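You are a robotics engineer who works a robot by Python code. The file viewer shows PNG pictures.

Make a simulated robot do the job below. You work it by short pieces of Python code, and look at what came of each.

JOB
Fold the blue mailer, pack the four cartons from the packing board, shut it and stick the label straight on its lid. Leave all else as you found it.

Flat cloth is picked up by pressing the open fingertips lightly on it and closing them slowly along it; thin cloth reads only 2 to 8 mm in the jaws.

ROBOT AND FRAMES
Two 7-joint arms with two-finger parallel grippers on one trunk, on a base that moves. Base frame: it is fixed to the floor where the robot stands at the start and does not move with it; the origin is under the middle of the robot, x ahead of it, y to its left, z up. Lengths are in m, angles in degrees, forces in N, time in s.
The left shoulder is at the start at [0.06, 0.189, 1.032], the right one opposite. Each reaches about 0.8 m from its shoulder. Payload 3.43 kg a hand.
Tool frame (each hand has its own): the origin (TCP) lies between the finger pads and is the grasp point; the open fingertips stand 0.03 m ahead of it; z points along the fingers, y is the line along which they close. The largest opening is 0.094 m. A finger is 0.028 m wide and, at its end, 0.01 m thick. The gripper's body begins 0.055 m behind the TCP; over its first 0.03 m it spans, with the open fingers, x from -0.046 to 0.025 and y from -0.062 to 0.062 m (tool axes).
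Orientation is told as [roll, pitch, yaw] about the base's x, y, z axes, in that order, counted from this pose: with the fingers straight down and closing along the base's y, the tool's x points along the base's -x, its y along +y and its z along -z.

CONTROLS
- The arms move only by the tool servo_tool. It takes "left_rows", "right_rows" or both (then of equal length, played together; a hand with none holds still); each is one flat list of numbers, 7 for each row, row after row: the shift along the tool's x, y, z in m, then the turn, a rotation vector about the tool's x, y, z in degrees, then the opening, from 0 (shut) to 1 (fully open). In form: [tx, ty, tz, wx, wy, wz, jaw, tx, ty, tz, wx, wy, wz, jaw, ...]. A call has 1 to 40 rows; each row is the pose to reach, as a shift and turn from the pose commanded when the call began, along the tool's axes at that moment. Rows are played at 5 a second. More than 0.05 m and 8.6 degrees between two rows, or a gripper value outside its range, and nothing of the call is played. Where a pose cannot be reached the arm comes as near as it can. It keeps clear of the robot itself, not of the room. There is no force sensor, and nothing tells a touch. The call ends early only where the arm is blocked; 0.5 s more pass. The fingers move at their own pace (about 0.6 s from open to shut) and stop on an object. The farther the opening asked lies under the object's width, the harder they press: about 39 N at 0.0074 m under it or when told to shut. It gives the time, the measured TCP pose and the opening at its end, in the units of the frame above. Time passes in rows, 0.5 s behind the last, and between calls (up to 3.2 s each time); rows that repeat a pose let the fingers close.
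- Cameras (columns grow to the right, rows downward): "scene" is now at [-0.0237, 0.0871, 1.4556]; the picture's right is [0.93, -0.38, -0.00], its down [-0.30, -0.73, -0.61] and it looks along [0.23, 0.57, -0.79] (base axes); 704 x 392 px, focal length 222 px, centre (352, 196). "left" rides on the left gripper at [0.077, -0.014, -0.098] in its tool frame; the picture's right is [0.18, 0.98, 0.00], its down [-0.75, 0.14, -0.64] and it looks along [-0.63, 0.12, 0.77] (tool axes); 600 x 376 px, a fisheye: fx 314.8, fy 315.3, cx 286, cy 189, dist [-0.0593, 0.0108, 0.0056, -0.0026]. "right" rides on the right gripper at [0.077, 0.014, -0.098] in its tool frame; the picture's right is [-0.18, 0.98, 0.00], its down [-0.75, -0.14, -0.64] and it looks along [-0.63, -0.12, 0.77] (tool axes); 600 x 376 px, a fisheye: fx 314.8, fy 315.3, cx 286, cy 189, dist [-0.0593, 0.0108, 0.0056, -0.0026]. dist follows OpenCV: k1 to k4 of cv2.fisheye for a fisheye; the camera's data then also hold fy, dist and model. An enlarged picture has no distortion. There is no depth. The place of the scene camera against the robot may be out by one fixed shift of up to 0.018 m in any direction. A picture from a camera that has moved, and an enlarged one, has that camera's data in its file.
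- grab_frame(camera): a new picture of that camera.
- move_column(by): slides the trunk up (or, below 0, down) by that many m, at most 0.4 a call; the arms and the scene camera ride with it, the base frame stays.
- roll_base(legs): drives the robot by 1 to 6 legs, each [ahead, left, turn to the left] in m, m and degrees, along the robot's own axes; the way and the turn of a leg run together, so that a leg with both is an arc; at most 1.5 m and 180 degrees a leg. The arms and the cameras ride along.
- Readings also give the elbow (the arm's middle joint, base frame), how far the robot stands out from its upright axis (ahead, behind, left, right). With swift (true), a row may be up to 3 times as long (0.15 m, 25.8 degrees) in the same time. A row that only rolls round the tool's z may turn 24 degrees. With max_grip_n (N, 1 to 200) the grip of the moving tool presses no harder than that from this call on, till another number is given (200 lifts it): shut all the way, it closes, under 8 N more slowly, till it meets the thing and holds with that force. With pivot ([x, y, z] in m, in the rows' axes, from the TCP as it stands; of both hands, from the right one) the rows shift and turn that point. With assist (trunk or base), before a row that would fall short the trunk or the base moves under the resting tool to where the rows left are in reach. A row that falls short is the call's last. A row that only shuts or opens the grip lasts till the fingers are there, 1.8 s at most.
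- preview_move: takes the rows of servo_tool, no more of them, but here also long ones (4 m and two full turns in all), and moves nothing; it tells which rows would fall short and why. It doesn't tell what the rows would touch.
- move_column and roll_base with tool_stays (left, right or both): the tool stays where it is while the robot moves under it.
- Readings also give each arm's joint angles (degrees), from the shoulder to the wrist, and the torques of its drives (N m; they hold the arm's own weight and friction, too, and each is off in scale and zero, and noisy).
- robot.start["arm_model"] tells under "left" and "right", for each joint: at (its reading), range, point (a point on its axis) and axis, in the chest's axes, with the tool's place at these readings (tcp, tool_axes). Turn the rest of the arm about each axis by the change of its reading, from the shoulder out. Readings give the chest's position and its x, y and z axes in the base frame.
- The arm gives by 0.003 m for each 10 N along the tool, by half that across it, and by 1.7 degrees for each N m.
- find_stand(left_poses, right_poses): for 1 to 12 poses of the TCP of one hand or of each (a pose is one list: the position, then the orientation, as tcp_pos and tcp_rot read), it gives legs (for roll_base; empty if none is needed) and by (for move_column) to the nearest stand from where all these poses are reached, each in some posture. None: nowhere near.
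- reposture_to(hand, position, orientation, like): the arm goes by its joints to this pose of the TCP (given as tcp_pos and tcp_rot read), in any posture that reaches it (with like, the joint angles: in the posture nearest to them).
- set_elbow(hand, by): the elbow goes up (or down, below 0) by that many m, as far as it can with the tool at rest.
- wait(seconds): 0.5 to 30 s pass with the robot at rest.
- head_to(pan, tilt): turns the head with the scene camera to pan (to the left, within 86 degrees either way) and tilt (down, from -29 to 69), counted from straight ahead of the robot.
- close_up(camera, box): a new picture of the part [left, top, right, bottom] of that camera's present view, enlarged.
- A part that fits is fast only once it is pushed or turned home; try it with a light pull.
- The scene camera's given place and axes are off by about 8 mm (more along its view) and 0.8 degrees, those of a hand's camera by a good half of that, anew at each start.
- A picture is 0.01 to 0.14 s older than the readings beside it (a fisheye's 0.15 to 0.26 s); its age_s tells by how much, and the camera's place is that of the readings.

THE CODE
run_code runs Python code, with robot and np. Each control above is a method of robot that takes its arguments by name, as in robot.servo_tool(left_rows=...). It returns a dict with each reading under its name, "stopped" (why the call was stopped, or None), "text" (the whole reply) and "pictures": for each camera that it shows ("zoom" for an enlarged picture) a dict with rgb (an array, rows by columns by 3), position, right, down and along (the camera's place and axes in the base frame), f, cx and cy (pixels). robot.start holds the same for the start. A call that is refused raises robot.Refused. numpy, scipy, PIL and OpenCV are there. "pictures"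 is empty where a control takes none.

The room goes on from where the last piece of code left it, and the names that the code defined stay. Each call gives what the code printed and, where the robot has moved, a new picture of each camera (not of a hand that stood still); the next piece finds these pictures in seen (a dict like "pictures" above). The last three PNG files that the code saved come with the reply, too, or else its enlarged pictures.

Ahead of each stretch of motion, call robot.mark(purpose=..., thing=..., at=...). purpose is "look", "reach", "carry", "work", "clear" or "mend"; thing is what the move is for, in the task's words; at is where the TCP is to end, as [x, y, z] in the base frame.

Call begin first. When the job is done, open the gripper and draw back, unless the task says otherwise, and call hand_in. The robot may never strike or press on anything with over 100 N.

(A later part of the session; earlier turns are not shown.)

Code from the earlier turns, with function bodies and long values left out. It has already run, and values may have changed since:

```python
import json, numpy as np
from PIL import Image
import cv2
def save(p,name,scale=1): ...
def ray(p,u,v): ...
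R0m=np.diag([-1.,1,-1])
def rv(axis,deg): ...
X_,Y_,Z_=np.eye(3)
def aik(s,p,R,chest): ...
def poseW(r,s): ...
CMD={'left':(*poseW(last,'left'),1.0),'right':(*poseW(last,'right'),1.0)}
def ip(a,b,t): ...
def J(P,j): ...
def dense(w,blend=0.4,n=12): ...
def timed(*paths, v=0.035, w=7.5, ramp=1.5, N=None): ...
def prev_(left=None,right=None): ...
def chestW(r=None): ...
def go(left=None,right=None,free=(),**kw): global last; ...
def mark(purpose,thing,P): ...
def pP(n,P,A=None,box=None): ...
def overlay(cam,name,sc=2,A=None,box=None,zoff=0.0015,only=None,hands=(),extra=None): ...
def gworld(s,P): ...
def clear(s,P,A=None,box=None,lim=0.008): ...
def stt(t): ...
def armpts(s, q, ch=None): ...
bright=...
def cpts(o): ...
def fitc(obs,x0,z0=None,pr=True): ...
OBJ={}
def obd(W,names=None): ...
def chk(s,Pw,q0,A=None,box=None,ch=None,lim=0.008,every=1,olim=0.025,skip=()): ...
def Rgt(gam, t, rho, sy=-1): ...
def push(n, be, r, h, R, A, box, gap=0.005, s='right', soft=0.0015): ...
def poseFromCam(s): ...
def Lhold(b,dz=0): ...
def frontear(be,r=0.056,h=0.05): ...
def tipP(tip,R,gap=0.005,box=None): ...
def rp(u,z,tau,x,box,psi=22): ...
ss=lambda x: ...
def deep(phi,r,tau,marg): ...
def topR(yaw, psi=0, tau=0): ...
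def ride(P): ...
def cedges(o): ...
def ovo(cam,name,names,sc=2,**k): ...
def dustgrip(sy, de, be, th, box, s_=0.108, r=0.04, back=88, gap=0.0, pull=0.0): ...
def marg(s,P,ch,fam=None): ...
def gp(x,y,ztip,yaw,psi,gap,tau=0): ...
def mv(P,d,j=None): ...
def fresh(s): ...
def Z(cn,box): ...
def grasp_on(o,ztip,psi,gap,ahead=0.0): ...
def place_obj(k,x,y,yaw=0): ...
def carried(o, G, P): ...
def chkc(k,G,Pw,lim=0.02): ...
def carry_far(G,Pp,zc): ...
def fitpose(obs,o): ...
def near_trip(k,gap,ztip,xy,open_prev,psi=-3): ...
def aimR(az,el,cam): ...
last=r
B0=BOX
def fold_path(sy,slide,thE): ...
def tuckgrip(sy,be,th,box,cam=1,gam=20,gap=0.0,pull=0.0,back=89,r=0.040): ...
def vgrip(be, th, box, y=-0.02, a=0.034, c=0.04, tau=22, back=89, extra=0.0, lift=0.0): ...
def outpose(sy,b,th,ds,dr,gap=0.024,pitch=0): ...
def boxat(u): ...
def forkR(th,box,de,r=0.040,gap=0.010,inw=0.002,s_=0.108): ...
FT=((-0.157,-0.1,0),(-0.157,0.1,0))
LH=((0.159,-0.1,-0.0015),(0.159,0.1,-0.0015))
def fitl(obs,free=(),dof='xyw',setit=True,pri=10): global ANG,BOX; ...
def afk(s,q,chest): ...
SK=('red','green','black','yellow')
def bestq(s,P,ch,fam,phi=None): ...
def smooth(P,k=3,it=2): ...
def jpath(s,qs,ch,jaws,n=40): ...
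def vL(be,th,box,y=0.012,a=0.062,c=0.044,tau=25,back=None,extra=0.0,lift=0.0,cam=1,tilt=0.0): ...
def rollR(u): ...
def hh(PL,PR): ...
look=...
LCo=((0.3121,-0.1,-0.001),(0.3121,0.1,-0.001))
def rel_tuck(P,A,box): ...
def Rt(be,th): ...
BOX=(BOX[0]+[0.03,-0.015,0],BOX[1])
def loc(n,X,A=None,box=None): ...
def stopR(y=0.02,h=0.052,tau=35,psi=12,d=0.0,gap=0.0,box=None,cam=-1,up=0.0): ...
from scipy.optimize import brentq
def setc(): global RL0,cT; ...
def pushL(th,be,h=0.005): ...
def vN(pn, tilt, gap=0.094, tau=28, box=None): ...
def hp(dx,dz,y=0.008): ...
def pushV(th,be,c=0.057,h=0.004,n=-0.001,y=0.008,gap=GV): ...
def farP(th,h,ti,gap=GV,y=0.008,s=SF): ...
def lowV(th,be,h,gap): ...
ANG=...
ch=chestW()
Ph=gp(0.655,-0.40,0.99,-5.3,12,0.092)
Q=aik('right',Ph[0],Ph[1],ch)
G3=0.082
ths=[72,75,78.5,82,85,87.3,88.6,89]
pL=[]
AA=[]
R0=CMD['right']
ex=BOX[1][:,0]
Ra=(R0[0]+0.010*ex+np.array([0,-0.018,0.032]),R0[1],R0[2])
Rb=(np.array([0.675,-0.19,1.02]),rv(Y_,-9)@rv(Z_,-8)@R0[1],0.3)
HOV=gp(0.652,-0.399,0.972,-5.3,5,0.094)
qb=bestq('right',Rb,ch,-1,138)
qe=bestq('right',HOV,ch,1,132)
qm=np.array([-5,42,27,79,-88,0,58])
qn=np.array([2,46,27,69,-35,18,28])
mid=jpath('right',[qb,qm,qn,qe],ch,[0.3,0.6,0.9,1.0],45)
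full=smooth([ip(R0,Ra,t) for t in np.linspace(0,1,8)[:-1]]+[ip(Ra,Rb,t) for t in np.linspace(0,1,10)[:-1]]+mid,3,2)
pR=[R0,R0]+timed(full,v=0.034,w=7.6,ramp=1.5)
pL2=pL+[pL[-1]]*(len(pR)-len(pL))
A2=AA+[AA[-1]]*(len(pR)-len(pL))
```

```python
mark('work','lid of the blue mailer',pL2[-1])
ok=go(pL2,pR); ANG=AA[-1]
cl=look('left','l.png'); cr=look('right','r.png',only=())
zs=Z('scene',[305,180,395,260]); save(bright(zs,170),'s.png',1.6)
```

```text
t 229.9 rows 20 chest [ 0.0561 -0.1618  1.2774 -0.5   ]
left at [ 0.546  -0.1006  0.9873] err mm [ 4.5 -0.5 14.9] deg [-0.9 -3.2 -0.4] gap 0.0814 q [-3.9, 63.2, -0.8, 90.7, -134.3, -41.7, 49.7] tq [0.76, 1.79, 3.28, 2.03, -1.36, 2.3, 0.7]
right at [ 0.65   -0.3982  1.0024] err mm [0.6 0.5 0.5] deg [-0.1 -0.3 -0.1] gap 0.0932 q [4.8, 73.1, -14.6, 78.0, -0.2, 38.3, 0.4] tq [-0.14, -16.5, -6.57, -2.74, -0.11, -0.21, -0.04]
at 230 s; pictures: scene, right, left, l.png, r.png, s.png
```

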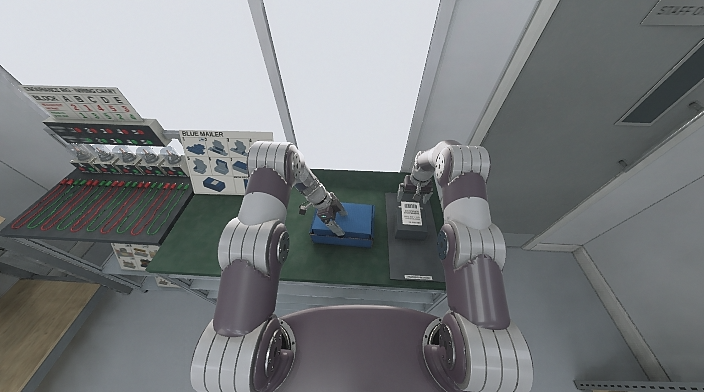

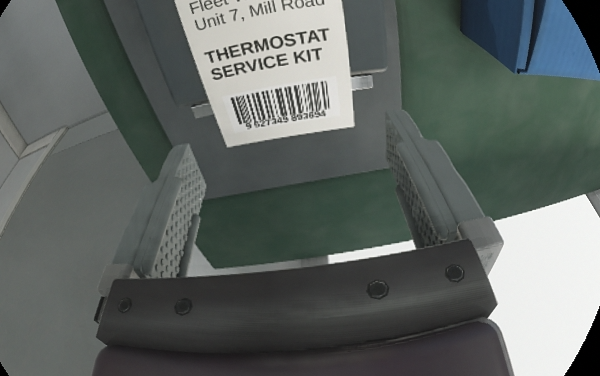

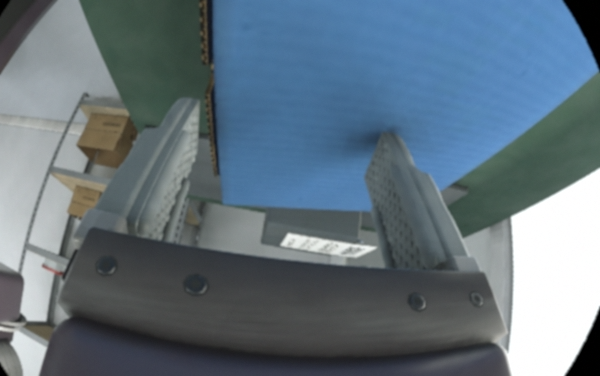

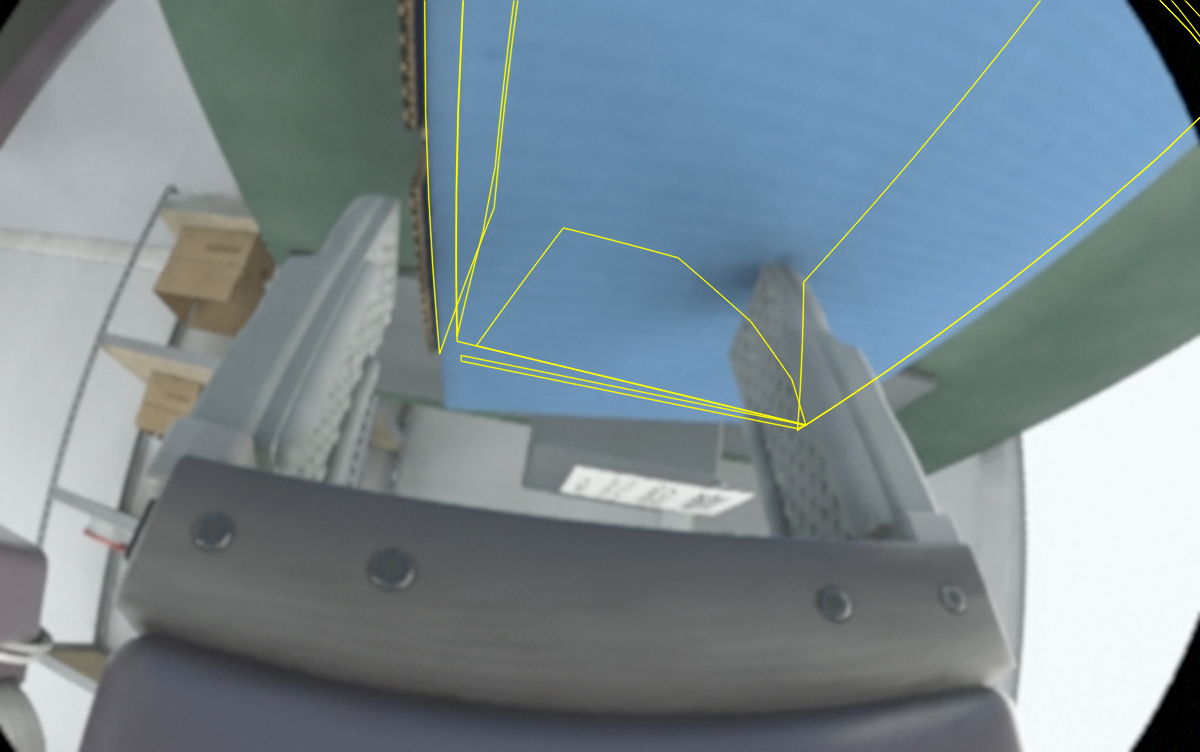

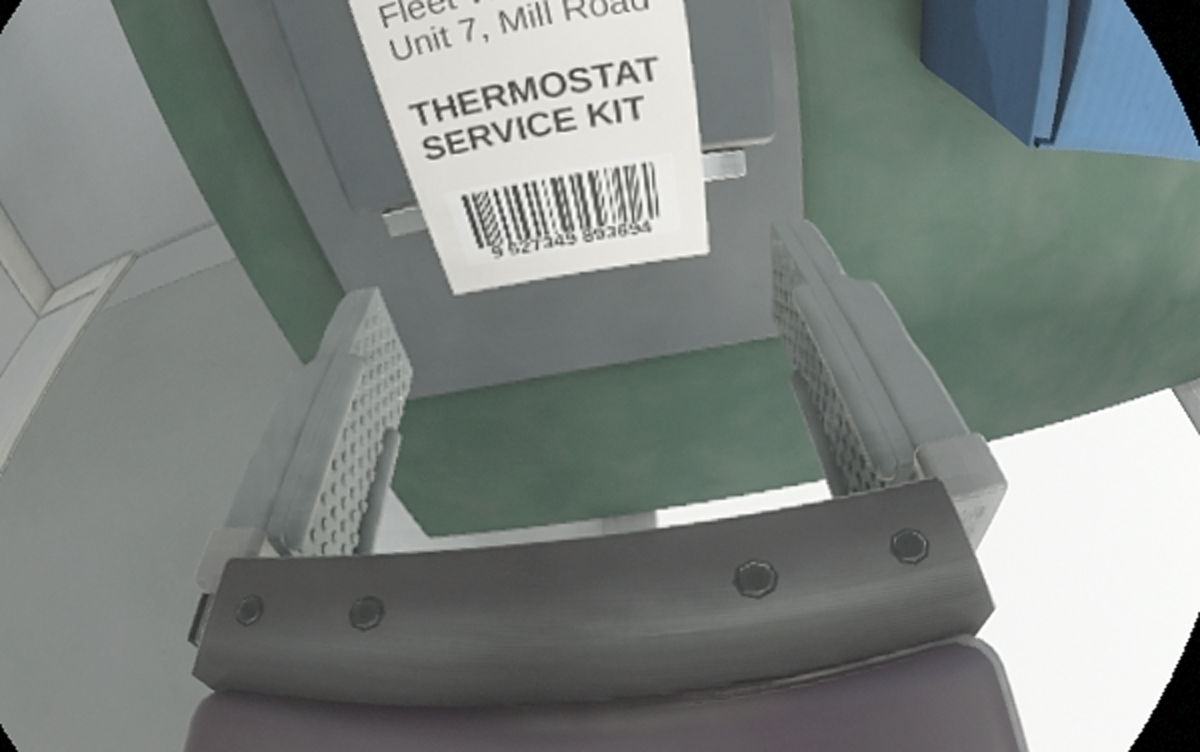

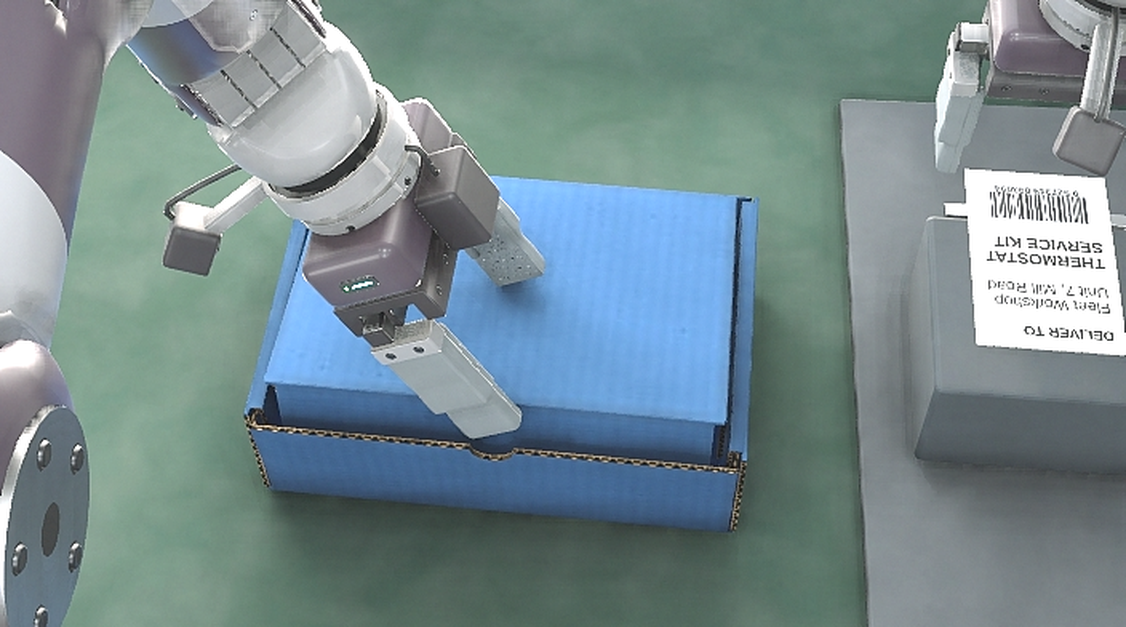

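```python
za=Z('scene',[305,195,345,250]); save(bright(za,140),'s.png',1.8)
zb=Z('scene',[345,195,385,250]); save(bright(zb,140),'l.png',1.8)
zc=Z('right',[440,0,600,110]); save(bright(zc,170),'r.png',1.6)
```

```text
at 230 s; pictures: s.png, l.png, r.png
```

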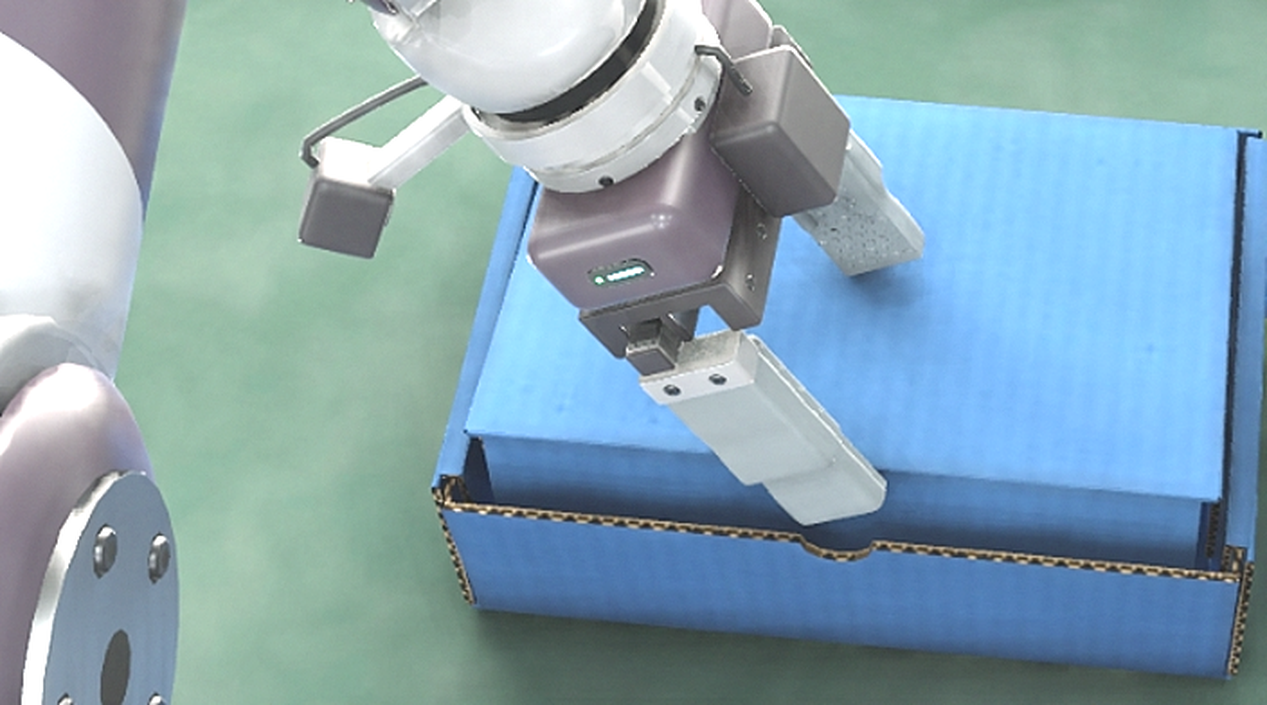

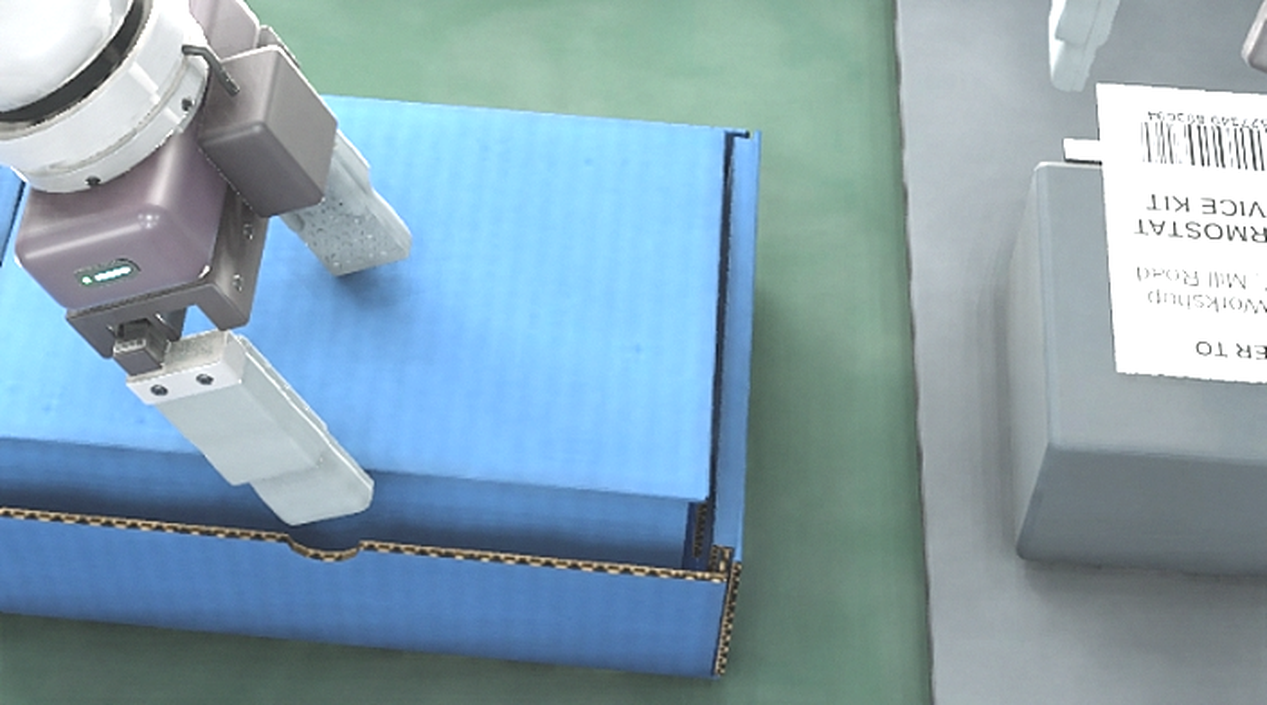

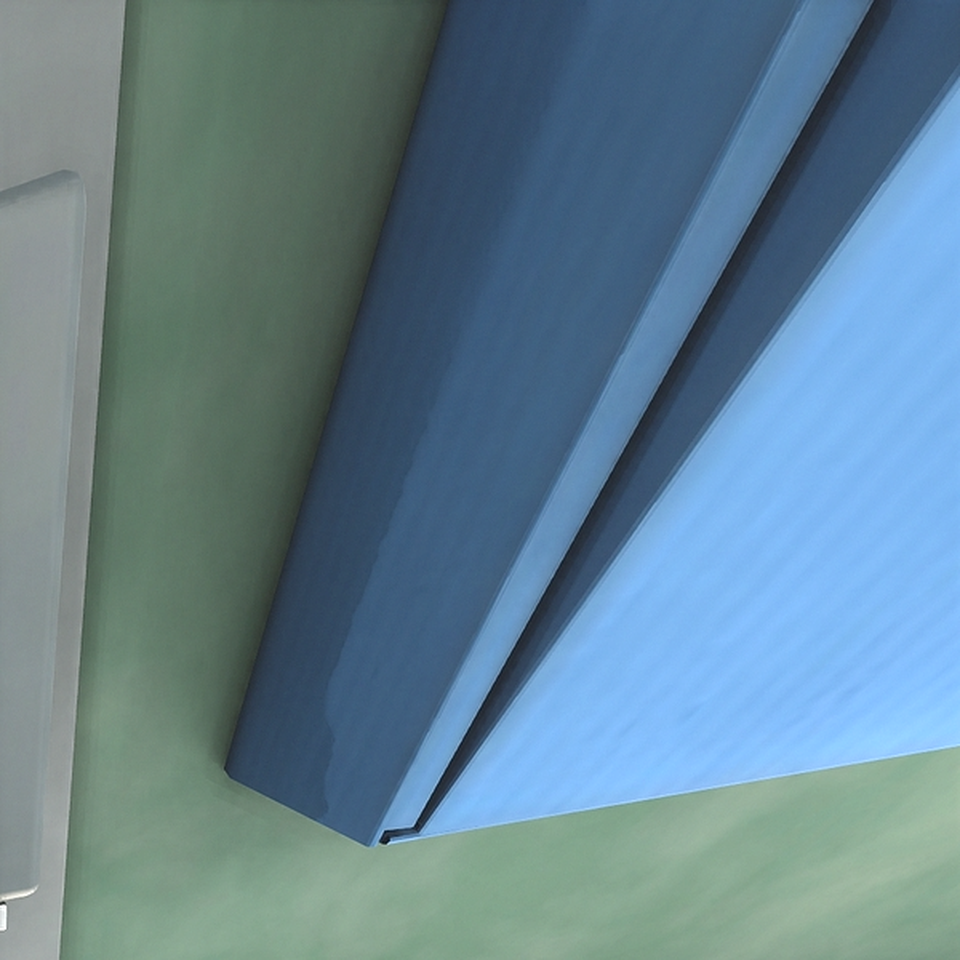

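```python
zl=Z('left',[150,0,290,130]); save(bright(zl,120),'l.png',1.6)
zl2=Z('left',[160,90,280,220]); save(bright(zl2,150),'r.png',1.6)
obs=[(za,1.8,1237,128,'lid',(0.159,-0.1118,-0.0015)),(za,1.8,850,96,'lid',*LH),(za,1.8,1220,499,'lid',(0.3121,-0.1118,-0.001)),(za,1.8,466,433,'lid',(0.3121,0.1118,-0.001)),
 (za,1.8,1238,578,'front',(-0.157,-0.1198,0)),(za,1.8,446,504,'front',(-0.157,0.1198,0)),(za,1.8,1227,677,'front',(-0.0788,-0.1198,-0.001)),(za,1.8,475,606,'front',(-0.0788,0.1198,-0.001)),
 (za,1.8,495,503,'tuck',(0.32,0.1069,-0.001),(0.36,0.1069,-0.001)),(za,1.8,1197,568,'tuck',(0.32,-0.1069,-0.001),(0.36,-0.1069,-0.001)),
 (zc,1.6,418,838,'lid',(0.159,-0.1118,-0.001)),(zc,1.6,955,85,'lid',(0.159,-0.1118,-0.001),(0.3,-0.1118,-0.001)),(zc,1.6,955,747,'lid',*LH),(zc,1.6,229,776,'outR',(0.0805,-0.1228,-0.001)),(zc,1.6,372,846,'outR',(0.0805,-0.2008,-0.001)),
 (cl,2,446,407,'lid',(0.3121,-0.1118,-0.001)),(cl,2,426,10,'lid',*LCo),(cl,2,1195,143,'lid',*LH),(cl,2,900,366,'lid',*LH),(cl,2,408,10,'front',*FT),(cl,2,432,345,'front',*FT)]
ANG=dict(ANG,lid=78,tuck=95)
_b,_A=fitl(obs,('back','lid','tuck','front'),'xywz',setit=True,pri=50)
print(pP('tuck',[0.3837,0,0])-pP('front',[-0.157,0,0]),pP('tuck',[0.3837,0,0]),pP('dustL',[[0.2266,0.18,0],[0.2813,0.18,0]]))
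```

```text
box [ 0.5851 -0.1164  0.8619] rpy [ 0.   0.  -6.2] {'back': 91.6, 'lid': 80.8, 'tuck': 89.6, 'front': 83.9} res mm [ 0.5 -0.   0.2  0.7  0.5  0.7  1.6  3.3 -0.  -0.5  3.8 -0.8  2.2  2.   0.5  0.9 -0.9  0.2 -2.  -0.3  0. ]
[ 0.0019 -0.0002 -0.0484] [ 0.5005 -0.1071  0.8913] [[ 0.5981 -0.0029  0.8834]
 [ 0.5442  0.003   0.8906]]
at 230 s; pictures: l.png, r.png
```

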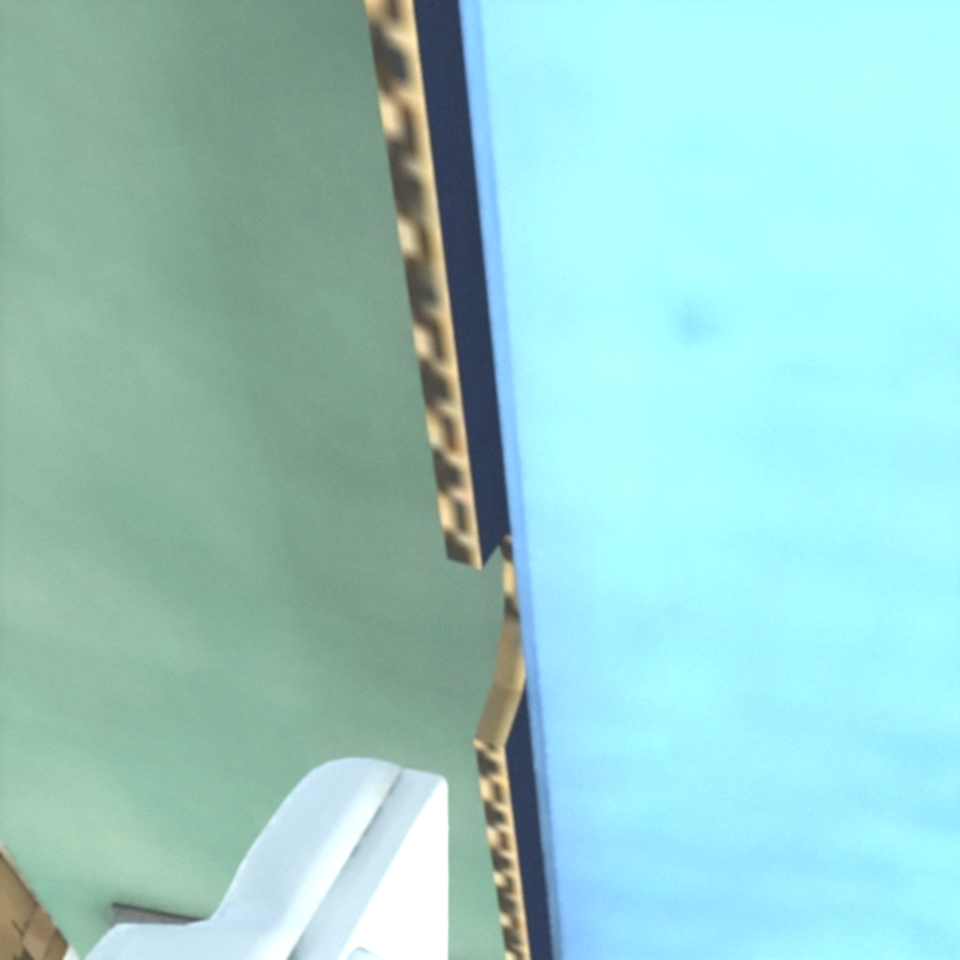

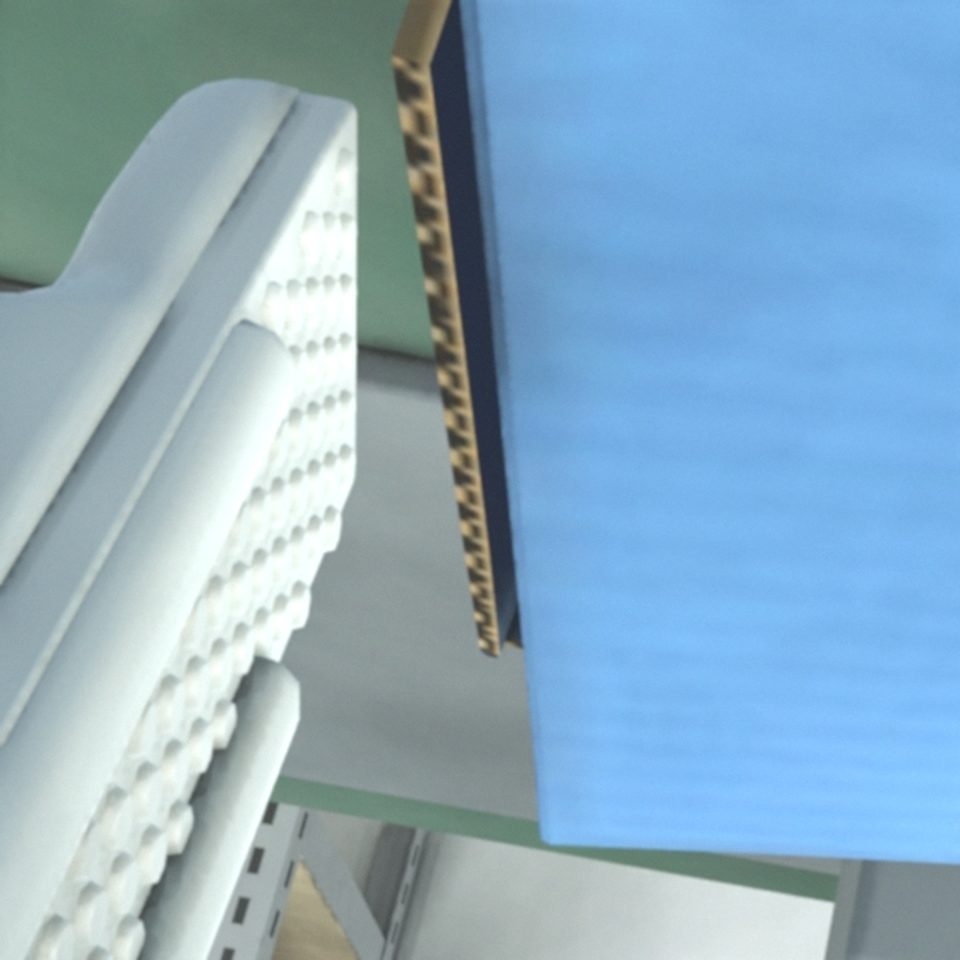

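```python
zt=Z('scene',[310,195,390,265]); print(chestW(),zt['position'])
zt2=dict(zt); zt2['position']=zt['position']+np.array([0.0604,-0.1608,1.2754])-np.array(chestW()[:3])
def bp(c,u,v,z,sc=1.6):
    o,d=ray(c,u/sc,v/sc); return o+d*(z-o[2])/d[2]
wall=bp(zt2,400,437,0.939); wb=bp(zt2,400,509,0.860)
print('wall top',wall,'wall foot',wb)
for n,u,v,z in(('green far',378,355,0.889),('yellow far',566,368,0.8755),('red far',382,187,0.9163),('red near top',378,310,0.9163),('red near foot',380,362,0.863),('black far',566,260,0.877),('green L',345,400,0.889),('green R',412,400,0.889)):
    p=bp(zt2,u,v,z); print(n,p,'from wall foot inner face',round(p[0]-wb[0]-0.003,4))
print(OBJ['green'],B0)
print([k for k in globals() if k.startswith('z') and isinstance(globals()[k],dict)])
```

```text
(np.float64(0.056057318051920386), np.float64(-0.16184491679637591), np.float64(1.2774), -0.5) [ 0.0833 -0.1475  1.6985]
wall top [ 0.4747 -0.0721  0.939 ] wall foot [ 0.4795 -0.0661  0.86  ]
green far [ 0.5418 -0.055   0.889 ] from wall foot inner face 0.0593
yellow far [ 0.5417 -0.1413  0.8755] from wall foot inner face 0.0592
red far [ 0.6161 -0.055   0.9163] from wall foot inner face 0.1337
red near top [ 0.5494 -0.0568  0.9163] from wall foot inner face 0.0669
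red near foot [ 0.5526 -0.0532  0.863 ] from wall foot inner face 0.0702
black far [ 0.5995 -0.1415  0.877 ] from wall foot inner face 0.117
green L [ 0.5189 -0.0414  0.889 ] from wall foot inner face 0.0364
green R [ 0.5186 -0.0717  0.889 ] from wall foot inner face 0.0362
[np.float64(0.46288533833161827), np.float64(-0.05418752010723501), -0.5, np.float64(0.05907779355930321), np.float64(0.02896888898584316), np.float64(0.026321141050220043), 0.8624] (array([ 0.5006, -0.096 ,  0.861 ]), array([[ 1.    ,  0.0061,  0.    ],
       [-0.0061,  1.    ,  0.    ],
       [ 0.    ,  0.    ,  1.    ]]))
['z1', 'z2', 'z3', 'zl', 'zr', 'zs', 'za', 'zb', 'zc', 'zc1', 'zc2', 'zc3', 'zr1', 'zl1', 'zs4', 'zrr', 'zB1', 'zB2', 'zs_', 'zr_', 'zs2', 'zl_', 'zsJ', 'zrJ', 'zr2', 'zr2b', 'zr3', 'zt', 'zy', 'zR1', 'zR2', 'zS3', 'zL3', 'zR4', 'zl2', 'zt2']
at 230 s; pictures: 509_zoom.png
```

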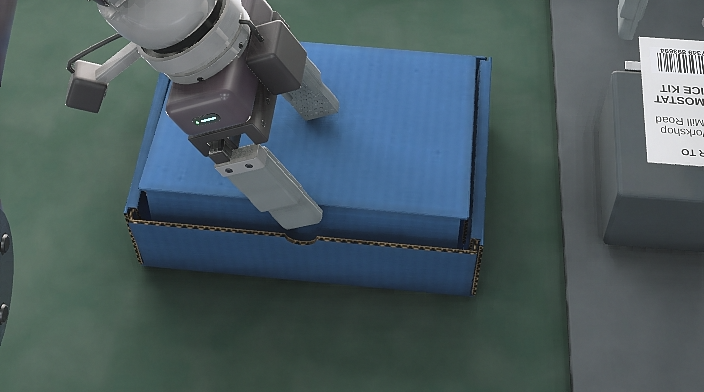

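```python
zq=Z('scene',[285,170,390,275]); c0=np.array(chestW()[:3])
for t,chs,pts in((192,[0.060,-0.159,1.273],dict(gf=(320,261),yf=(400,265),top=(320,303),foot=(320,333),redfar=(320,192))),(193,[0.0601,-0.158,1.275],dict(gf=(322,244),yf=(400,250),top=(320,282),foot=(320,311),redfar=(320,176))),(196,[0.0604,-0.1597,1.2755],dict(gf=(322,241),yf=(400,246),top=(320,277),foot=(320,307),redfar=(320,171)))):
    c=dict(zq); c['position']=zq['position']+np.array(chs)-c0
    X={k:bp(c,*v,dict(gf=0.889,yf=0.8755,top=0.939,foot=0.86,redfar=0.9163)[k],1)[0] for k,v in pts.items()}
    print(t,{k:round(float(v),4) for k,v in X.items()},'green far - foot',round(X['gf']-X['foot'],4),'yellow',round(X['yf']-X['foot'],4),'red',round(X['redfar']-X['foot'],4))
ims=[]
for k in('zS3','zs4','zs_','zs2','zy','zsJ'):
    c=globals()[k]; im=cv2.resize(np.asarray(c['rgb']).astype(np.uint8),(528,294)); cv2.putText(im,k,(5,20),0,0.7,(255,255,0),2); ims.append(im)
Image.fromarray(np.vstack([np.hstack(ims[:3]),np.hstack(ims[3:])])).save('s.png')
```

```text
192 {'gf': 0.5159, 'yf': 0.5174, 'top': 0.4436, 'foot': 0.4469, 'redfar': 0.5865} green far - foot 0.069 yellow 0.0705 red 0.1396
193 {'gf': 0.5379, 'yf': 0.537, 'top': 0.4672, 'foot': 0.4727, 'redfar': 0.6092} green far - foot 0.0652 yellow 0.0643 red 0.1365
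196 {'gf': 0.5422, 'yf': 0.5426, 'top': 0.4732, 'foot': 0.4778, 'redfar': 0.6166} green far - foot 0.0643 yellow 0.0648 red 0.1388
at 230 s; pictures: s.png
```

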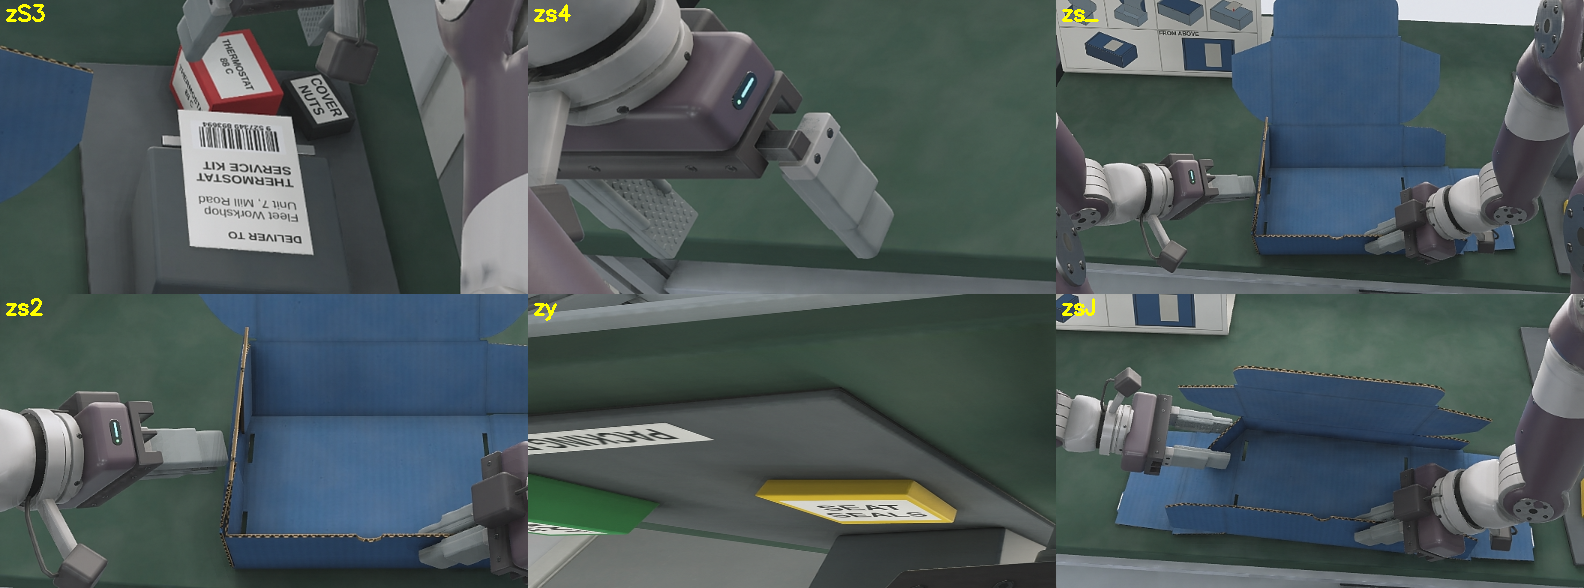

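```python
ch=chestW(); ex,ey=BOX[1][:,0],BOX[1][:,1]; BOX=(np.r_[BOX[0][:2],0.8612],BOX[1]); ANG=dict(ANG,lid=79.5,tuck=91)
def sideq(s,yy,phi=0.0,xl=-0.052,zl=0.052,tau=None,psi=None,up=0.0):
    sy=1 if s=='left' else -1
    if s=='left': R=vN(np.zeros(3),10 if psi is None else psi,0.004,tau or 35)[1]; c=np.array([-0.014,0,0.03])
    else:
        R=gp(0,0,0,-6.2,12 if psi is None else psi,0,tau or 25)[1]; c=np.array([0,0.012,0.03])
    foot=np.array([0.0803,0,-0.0012]); p=foot+rv(Y_,phi)@(np.array([xl,sy*yy,zl])-foot)
    return (BOX[0]+BOX[1]@p-R@c+[0,0,up],R,0.0)
def tb(phi):
    foot=np.array([0.0803,0,-0.0012]); Q=rv(Y_,phi); return (BOX[0]+BOX[1]@(foot-Q@foot),BOX[1]@Q)
for phi in(0,25,47):
    for s,f in(('left',-1),('right',1)):
        P=sideq(s,0.1245,phi); Pm=J(P,0.004/0.094)
        print(phi,s,P[0].round(3),P[1][:,2].round(2),marg(s,P,ch,f),clear(s,Pm,ANG,tb(phi),0.012),{n:round(min(obd(W,[n])[n] for W in gworld(s,Pm).values()),3) for n in('disp','label')})
```

```text
0 left [0.547 0.042 0.929] [ 0.08 -0.59 -0.81] (39, [-125, -45, 14]) f+/feL:3.2 f+/dustL:9.5 f+/outL:0.2 f+/inL:6.7 f-/feL:3.2 f-/dustL:9.5 f-/outL:0.2 f-/inL:6.7 {'disp': np.float64(0.343), 'label': np.float64(0.363)}
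0 right [ 0.511 -0.257  0.935] [ 0.25  0.39 -0.89] (32, [97, 22, -83]) f+/feR:2.0 f+/dustR:8.9 f+/outR:-1.0 f+/spR:5.1 f+/inR:5.5 f-/outR:11.7 {'disp': np.float64(0.027), 'label': np.float64(0.05)}
25 left [0.582 0.038 0.98 ] [ 0.08 -0.59 -0.81] (34, [-129, -49, 24]) f+/feL:3.2 f+/dustL:9.6 f+/outL:0.2 f+/inL:6.7 f-/feL:3.2 f-/dustL:9.3 f-/outL:0.2 f-/inL:6.7 {'disp': np.float64(0.343), 'label': np.float64(0.361)}
25 right [ 0.546 -0.261  0.986] [ 0.25  0.39 -0.89] (32, [91, 22, -77]) f+/front:9.6 f+/feR:2.0 f+/dustR:8.7 f+/outR:-1.0 f+/spR:6.5 f+/inR:5.5 f-/outR:11.7 {'disp': np.float64(0.064), 'label': np.float64(0.076)}
47 left [0.628 0.033 1.009] [ 0.08 -0.59 -0.81] (28, [-135, -56, 36]) f+/feL:3.2 f+/dustL:9.6 f+/outL:0.2 f+/inL:6.7 f-/feL:3.2 f-/dustL:9.2 f-/outL:0.2 f-/inL:6.7 {'disp': np.float64(0.345), 'label': np.float64(0.363)}
47 right [ 0.592 -0.266  1.015] [ 0.25  0.39 -0.89] (30, [68, 25, -53]) f+/front:7.9 f+/feR:2.0 f+/dustR:8.3 f+/outR:-1.0 f+/spR:7.2 f+/inR:5.5 f-/outR:11.7 {'disp': np.float64(0.082), 'label': np.float64(0.095)}
at 230 s; pictures: none, as the robot has not moved
```

```python
YL,YR=0.1195,0.1207
L0=CMD['left']; ML=poseW(last,'left')
SL=sideq('left',YL); SR=sideq('right',YR)
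La=(ML[0]+[0,0.004,0.026],L0[1],L0[2]); Lb=(np.array([0.547,0.03,1.015]),ip(L0,SL,0.75)[1],0.2)
fullL=dense([L0,La,Lb,sideq('left',0.152,up=0.03),sideq('left',0.134),SL],[0,0.3,0.45,0.45,0.3,0],10)
R0=CMD['right']; Ra=(np.array([0.575,-0.345,1.025]),ip(R0,SR,0.5)[1],0.45)
fullR=dense([R0,Ra,sideq('right',0.150,up=0.05),sideq('right',0.135,up=0.002),SR],[0,0.45,0.45,0.3,0],10)
pL=timed(fullL,N=14,ramp=2.5); pR=timed(fullR,N=14,ramp=2.5)
m4=lambda P:[J(p,max(p[2],0.004/0.094)) for p in P]
chk('left',m4(pL),last['left_joint angles'],ANG,BOX,lim=0.014,skip=SK)
chk('right',m4(pR),last['right_joint angles'],ANG,BOX,lim=0.014,skip=SK,olim=0.03)
r=prev_(pL,pR)
```

```text
reach 14 of 14
0 [ 0.542 -0.1    0.977] 0.87 [-4, 63, 5, 84, -138, -44, 55] f+/lid:-1.2 f-/front:8.8 f-/lid:11.1 f-/tuck:10.8 
1 [ 0.544 -0.099  0.991] 0.87 [-3, 58, 12, 81, -140, -46, 57] f+/lid:-1.5 f-/lid:11.4 f-/tuck:11.3 
2 [ 0.546 -0.089  1.01 ] 0.83 [-2, 53, 16, 79, -141, -47, 57]  
3 [ 0.546 -0.067  1.014] 0.71 [1, 48, 22, 77, -140, -48, 52]  
4 [ 0.546 -0.044  1.014] 0.59 [5, 45, 28, 75, -139, -48, 47]  
5 [ 0.547 -0.021  1.014] 0.47 [8, 43, 32, 73, -138, -48, 42]  
6 [0.547 0.002 1.013] 0.35 [12, 42, 35, 71, -137, -49, 38] f-/lid:12.0 f-/tuck:12.3 f-/dustL:13.8 
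7 [0.547 0.024 1.007] 0.23 [15, 42, 38, 68, -136, -50, 33]  
8 [0.548 0.044 0.995] 0.13 [18, 43, 41, 64, -135, -51, 29]  
9 [0.549 0.057 0.976] 0.06 [20, 46, 44, 58, -134, -52, 26]  
10 [0.55  0.064 0.954] 0.04 [21, 51, 42, 57, -132, -51, 22]  
11 [0.548 0.054 0.934] 0.04 [20, 54, 42, 56, -130, -49, 20] f+/outL:12.0 f-/outL:12.0 
12 [0.547 0.041 0.929] 0.04 [19, 55, 39, 60, -128, -47, 19] f+/feL:2.8 f+/dustL:9.1 f+/outL:-0.2 f+/spL:13.5 f+/inL:6.3 f-/feL:2.8 f-/dustL:9.1 f-/outL:-0.2 f-/inL:6.3 
13 [0.547 0.037 0.929] 0.04 [18, 54, 41, 59, -127, -47, 19] f+/feL:-1.2 f+/dustL:4.5 f+/outL:-1.3 f+/spL:9.7 f+/inL:1.7 f-/feL:-1.2 f-/dustL:4.5 f-/outL:-1.3 f-/spL:11.1 f-/inL:1.7 
reach 14 of 14
0 [ 0.646 -0.396  1.003] 0.97 [5, 65, 2, 70, 1, 39, 0]  f-~disp:29 f-~label:29
1 [ 0.636 -0.389  1.006] 0.9 [4, 59, 8, 71, 4, 36, -2]  f-~label:30
2 [ 0.619 -0.377  1.011] 0.77 [4, 49, 22, 69, 9, 34, -6]  
3 [ 0.602 -0.364  1.016] 0.65 [4, 42, 31, 69, 15, 31, -11]  
4 [ 0.585 -0.351  1.018] 0.53 [4, 35, 40, 69, 22, 29, -16]  
5 [ 0.568 -0.338  1.017] 0.41 [4, 29, 48, 69, 30, 28, -23]  
6 [ 0.553 -0.324  1.011] 0.3 [3, 24, 56, 68, 38, 26, -30]  
7 [ 0.538 -0.31   1.003] 0.2 [3, 20, 64, 66, 47, 26, -37]  f-~disp:27
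8 [ 0.525 -0.297  0.993] 0.11 [2, 17, 71, 65, 56, 25, -45]  
9 [ 0.513 -0.284  0.98 ] 0.04 [1, 15, 76, 62, 65, 25, -52]  
10 [ 0.509 -0.275  0.961] 0.04 [0, 18, 79, 59, 71, 24, -58]  
11 [ 0.51  -0.268  0.941] 0.04 [-1, 21, 82, 53, 72, 24, -57] f+/feR:13.0 f+/outR:10.0 
12 [ 0.511 -0.257  0.935] 0.04 [-3, 22, 83, 51, 73, 23, -57] f+/feR:2.5 f+/dustR:9.4 f+/outR:-0.5 f+/spR:5.4 f+/inR:5.9 f-/outR:12.2 body~disp:28
13 [ 0.512 -0.253  0.935] 0.04 [-4, 23, 83, 51, 73, 23, -57] f+/feR:-1.4 f+/dustR:5.2 f+/outR:-1.5 f+/spR:1.6 f+/inR:1.7 f-/feR:10.9 f-/outR:7.9 body~disp:28
preview: every row is in reach
at 230 s; pictures: scene
```

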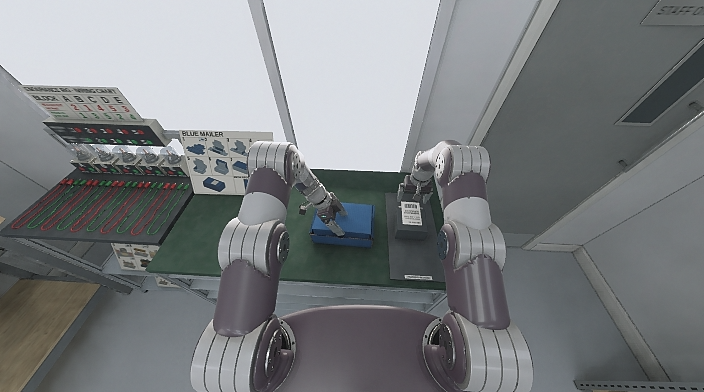

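```python
La=(ML[0]+[0,0.006,0.034],L0[1],L0[2]); Lb=(np.array([0.547,0.036,1.032]),ip(L0,SL,0.75)[1],0.2)
fullL=dense([L0,La,Lb,sideq('left',0.152,up=0.03),sideq('left',0.134),SL],[0,0.3,0.45,0.45,0.3,0],10)
pL=timed(fullL,N=14,ramp=2.5)
mark('mend','blue mailer',SL)
ok=go(pL,pR)
cl=look('left','l.png'); cr=look('right','r.png')
zs=Z('scene',[305,180,395,260]); overlay(bright(zs,170),'s.png',1.6,zoff=0,only=['lid','front'])
```

```text
t 233.1 rows 14 chest [ 0.0605 -0.1593  1.2817 -0.5   ]
left at [0.5488 0.0413 0.9314] err mm [2.1 4.4 1.9] deg [ 0.4 -0.4  0.3] gap 0.0 q [17.8, 68.8, 7.4, 85.1, -120.9, -42.3, 10.1] tq [-7.14, -13.7, -5.27, 0.15, 0.63, -3.52, -0.13]
right at [ 0.5134 -0.2535  0.934 ] err mm [ 1.9 -0.4 -0.7] deg [-0.6  0.2  0. ] gap 0.0 q [-3.0, 56.1, 16.3, 104.3, 120.3, 25.3, -108.2] tq [-4.96, -13.0, -4.78, -1.04, -0.25, 2.89, -0.03]
at 233 s; pictures: scene, right, left, l.png, r.png, s.png
```

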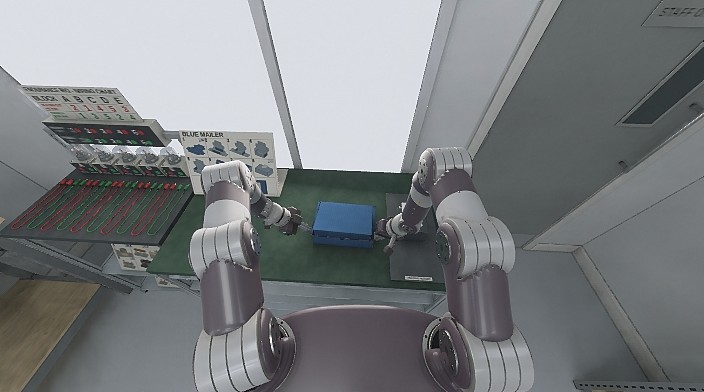

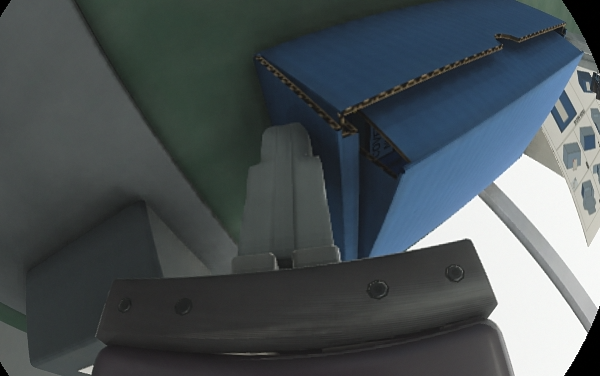

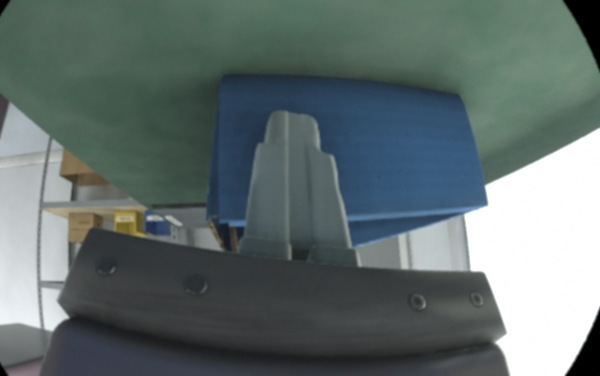

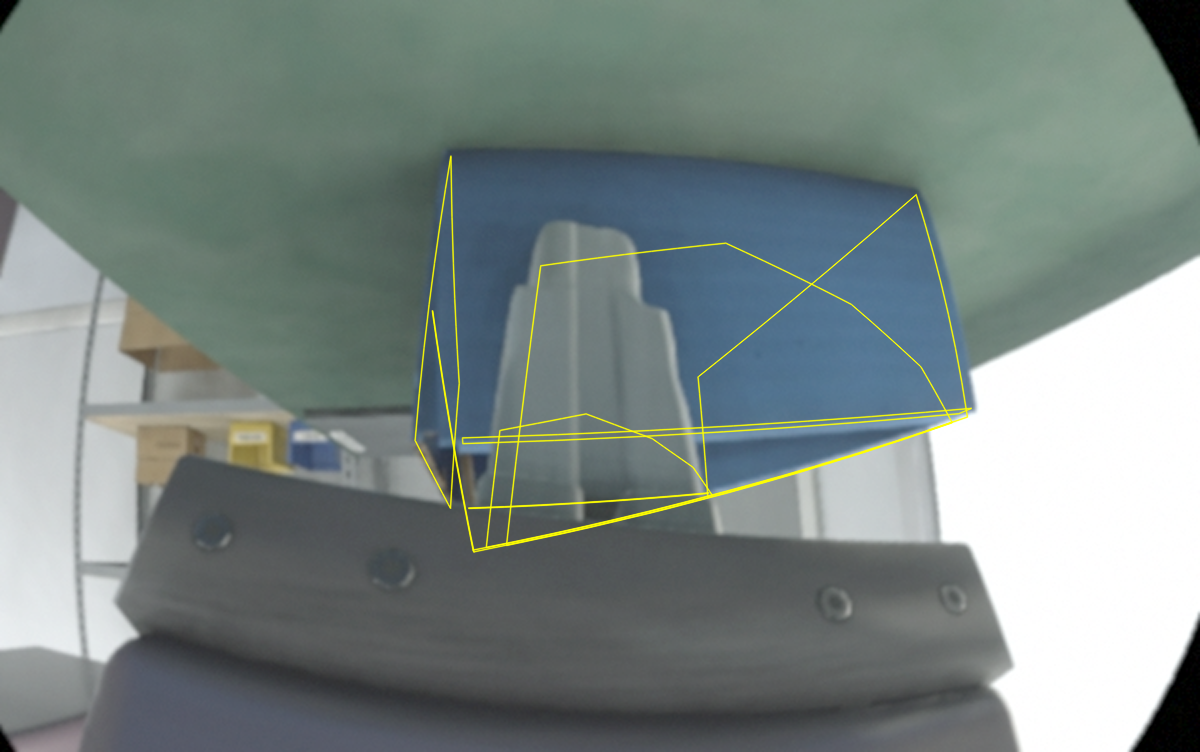

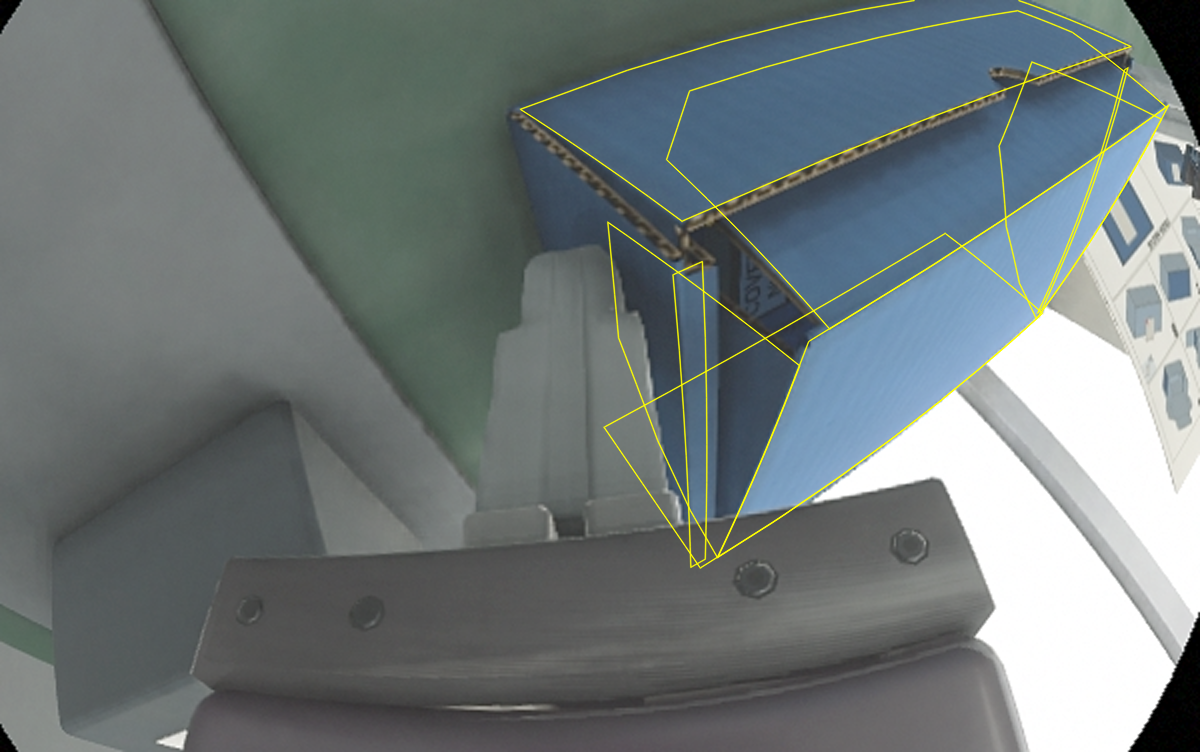

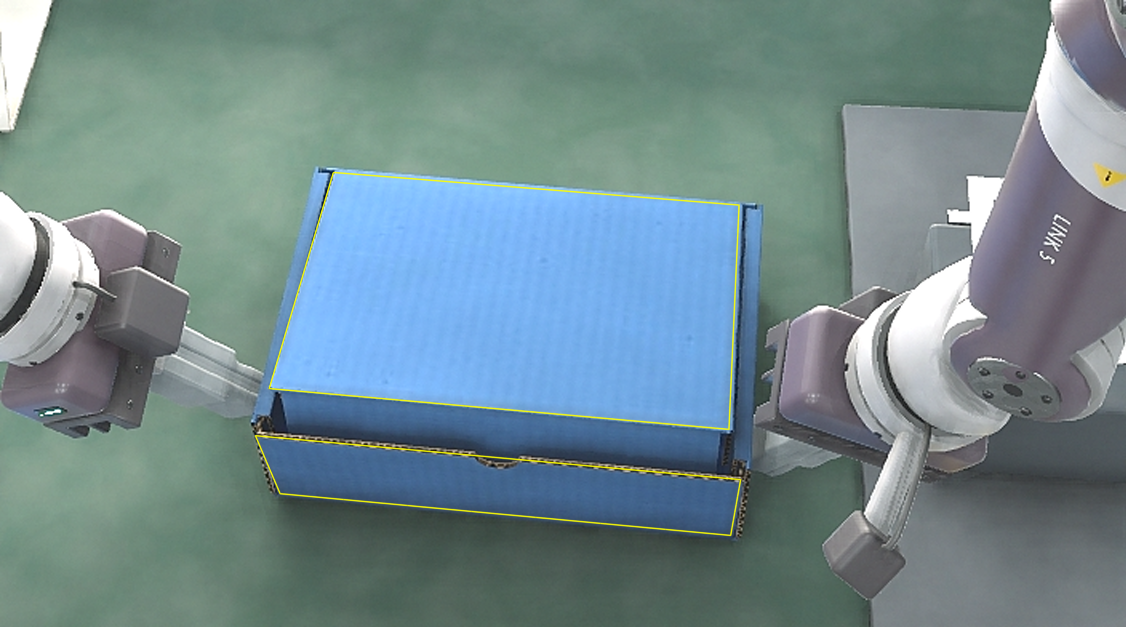

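```python
zw0=Z('right',[340,100,420,180]); save(bright(zw0,70),'l.png',1.4)
phs=[2,7,14,22,30,37,42,45,46,46,44,39,32,24,16,9,4,1,0]
pL=[sideq('left',YL,p) for p in phs]; pR=[sideq('right',YR,p) for p in phs]
r=prev_(pL,pR)
if 'every row is in reach' in r['text']:
    mark('mend','blue mailer',pL[-1])
    ok=go(pL[:9],pR[:9])
    zs=Z('scene',[305,170,395,250]); overlay(bright(zs,170),'s.png',1.6,zoff=0,only=['lid','front'],box=tb(46))
    cr=look('right','r.png',only=())
```

```text
preview: every row is in reach
t 235.2 rows 9 chest [ 0.0638 -0.1586  1.2811 -0.5   ]
left at [0.6275 0.0325 1.0095] err mm [2.7 4.2 1.1] deg [ 0.6 -0.3  0.3] gap 0.0 q [14.2, 68.8, -1.4, 74.6, -133.1, -52.7, 32.6] tq [-7.39, -15.52, -7.69, -1.56, 1.71, -2.99, -0.2]
right at [ 0.5915 -0.2625  1.0107] err mm [ 1.8 -0.8 -2.9] deg [-0.7  0.3 -0. ] gap 0.0 q [-1.4, 57.3, -2.7, 102.6, 73.5, 22.9, -59.1] tq [-5.69, -16.07, -6.63, -2.97, 0.63, 3.21, 0.0]
at 235 s; pictures: scene, right, left, l.png, s.png, r.png
```

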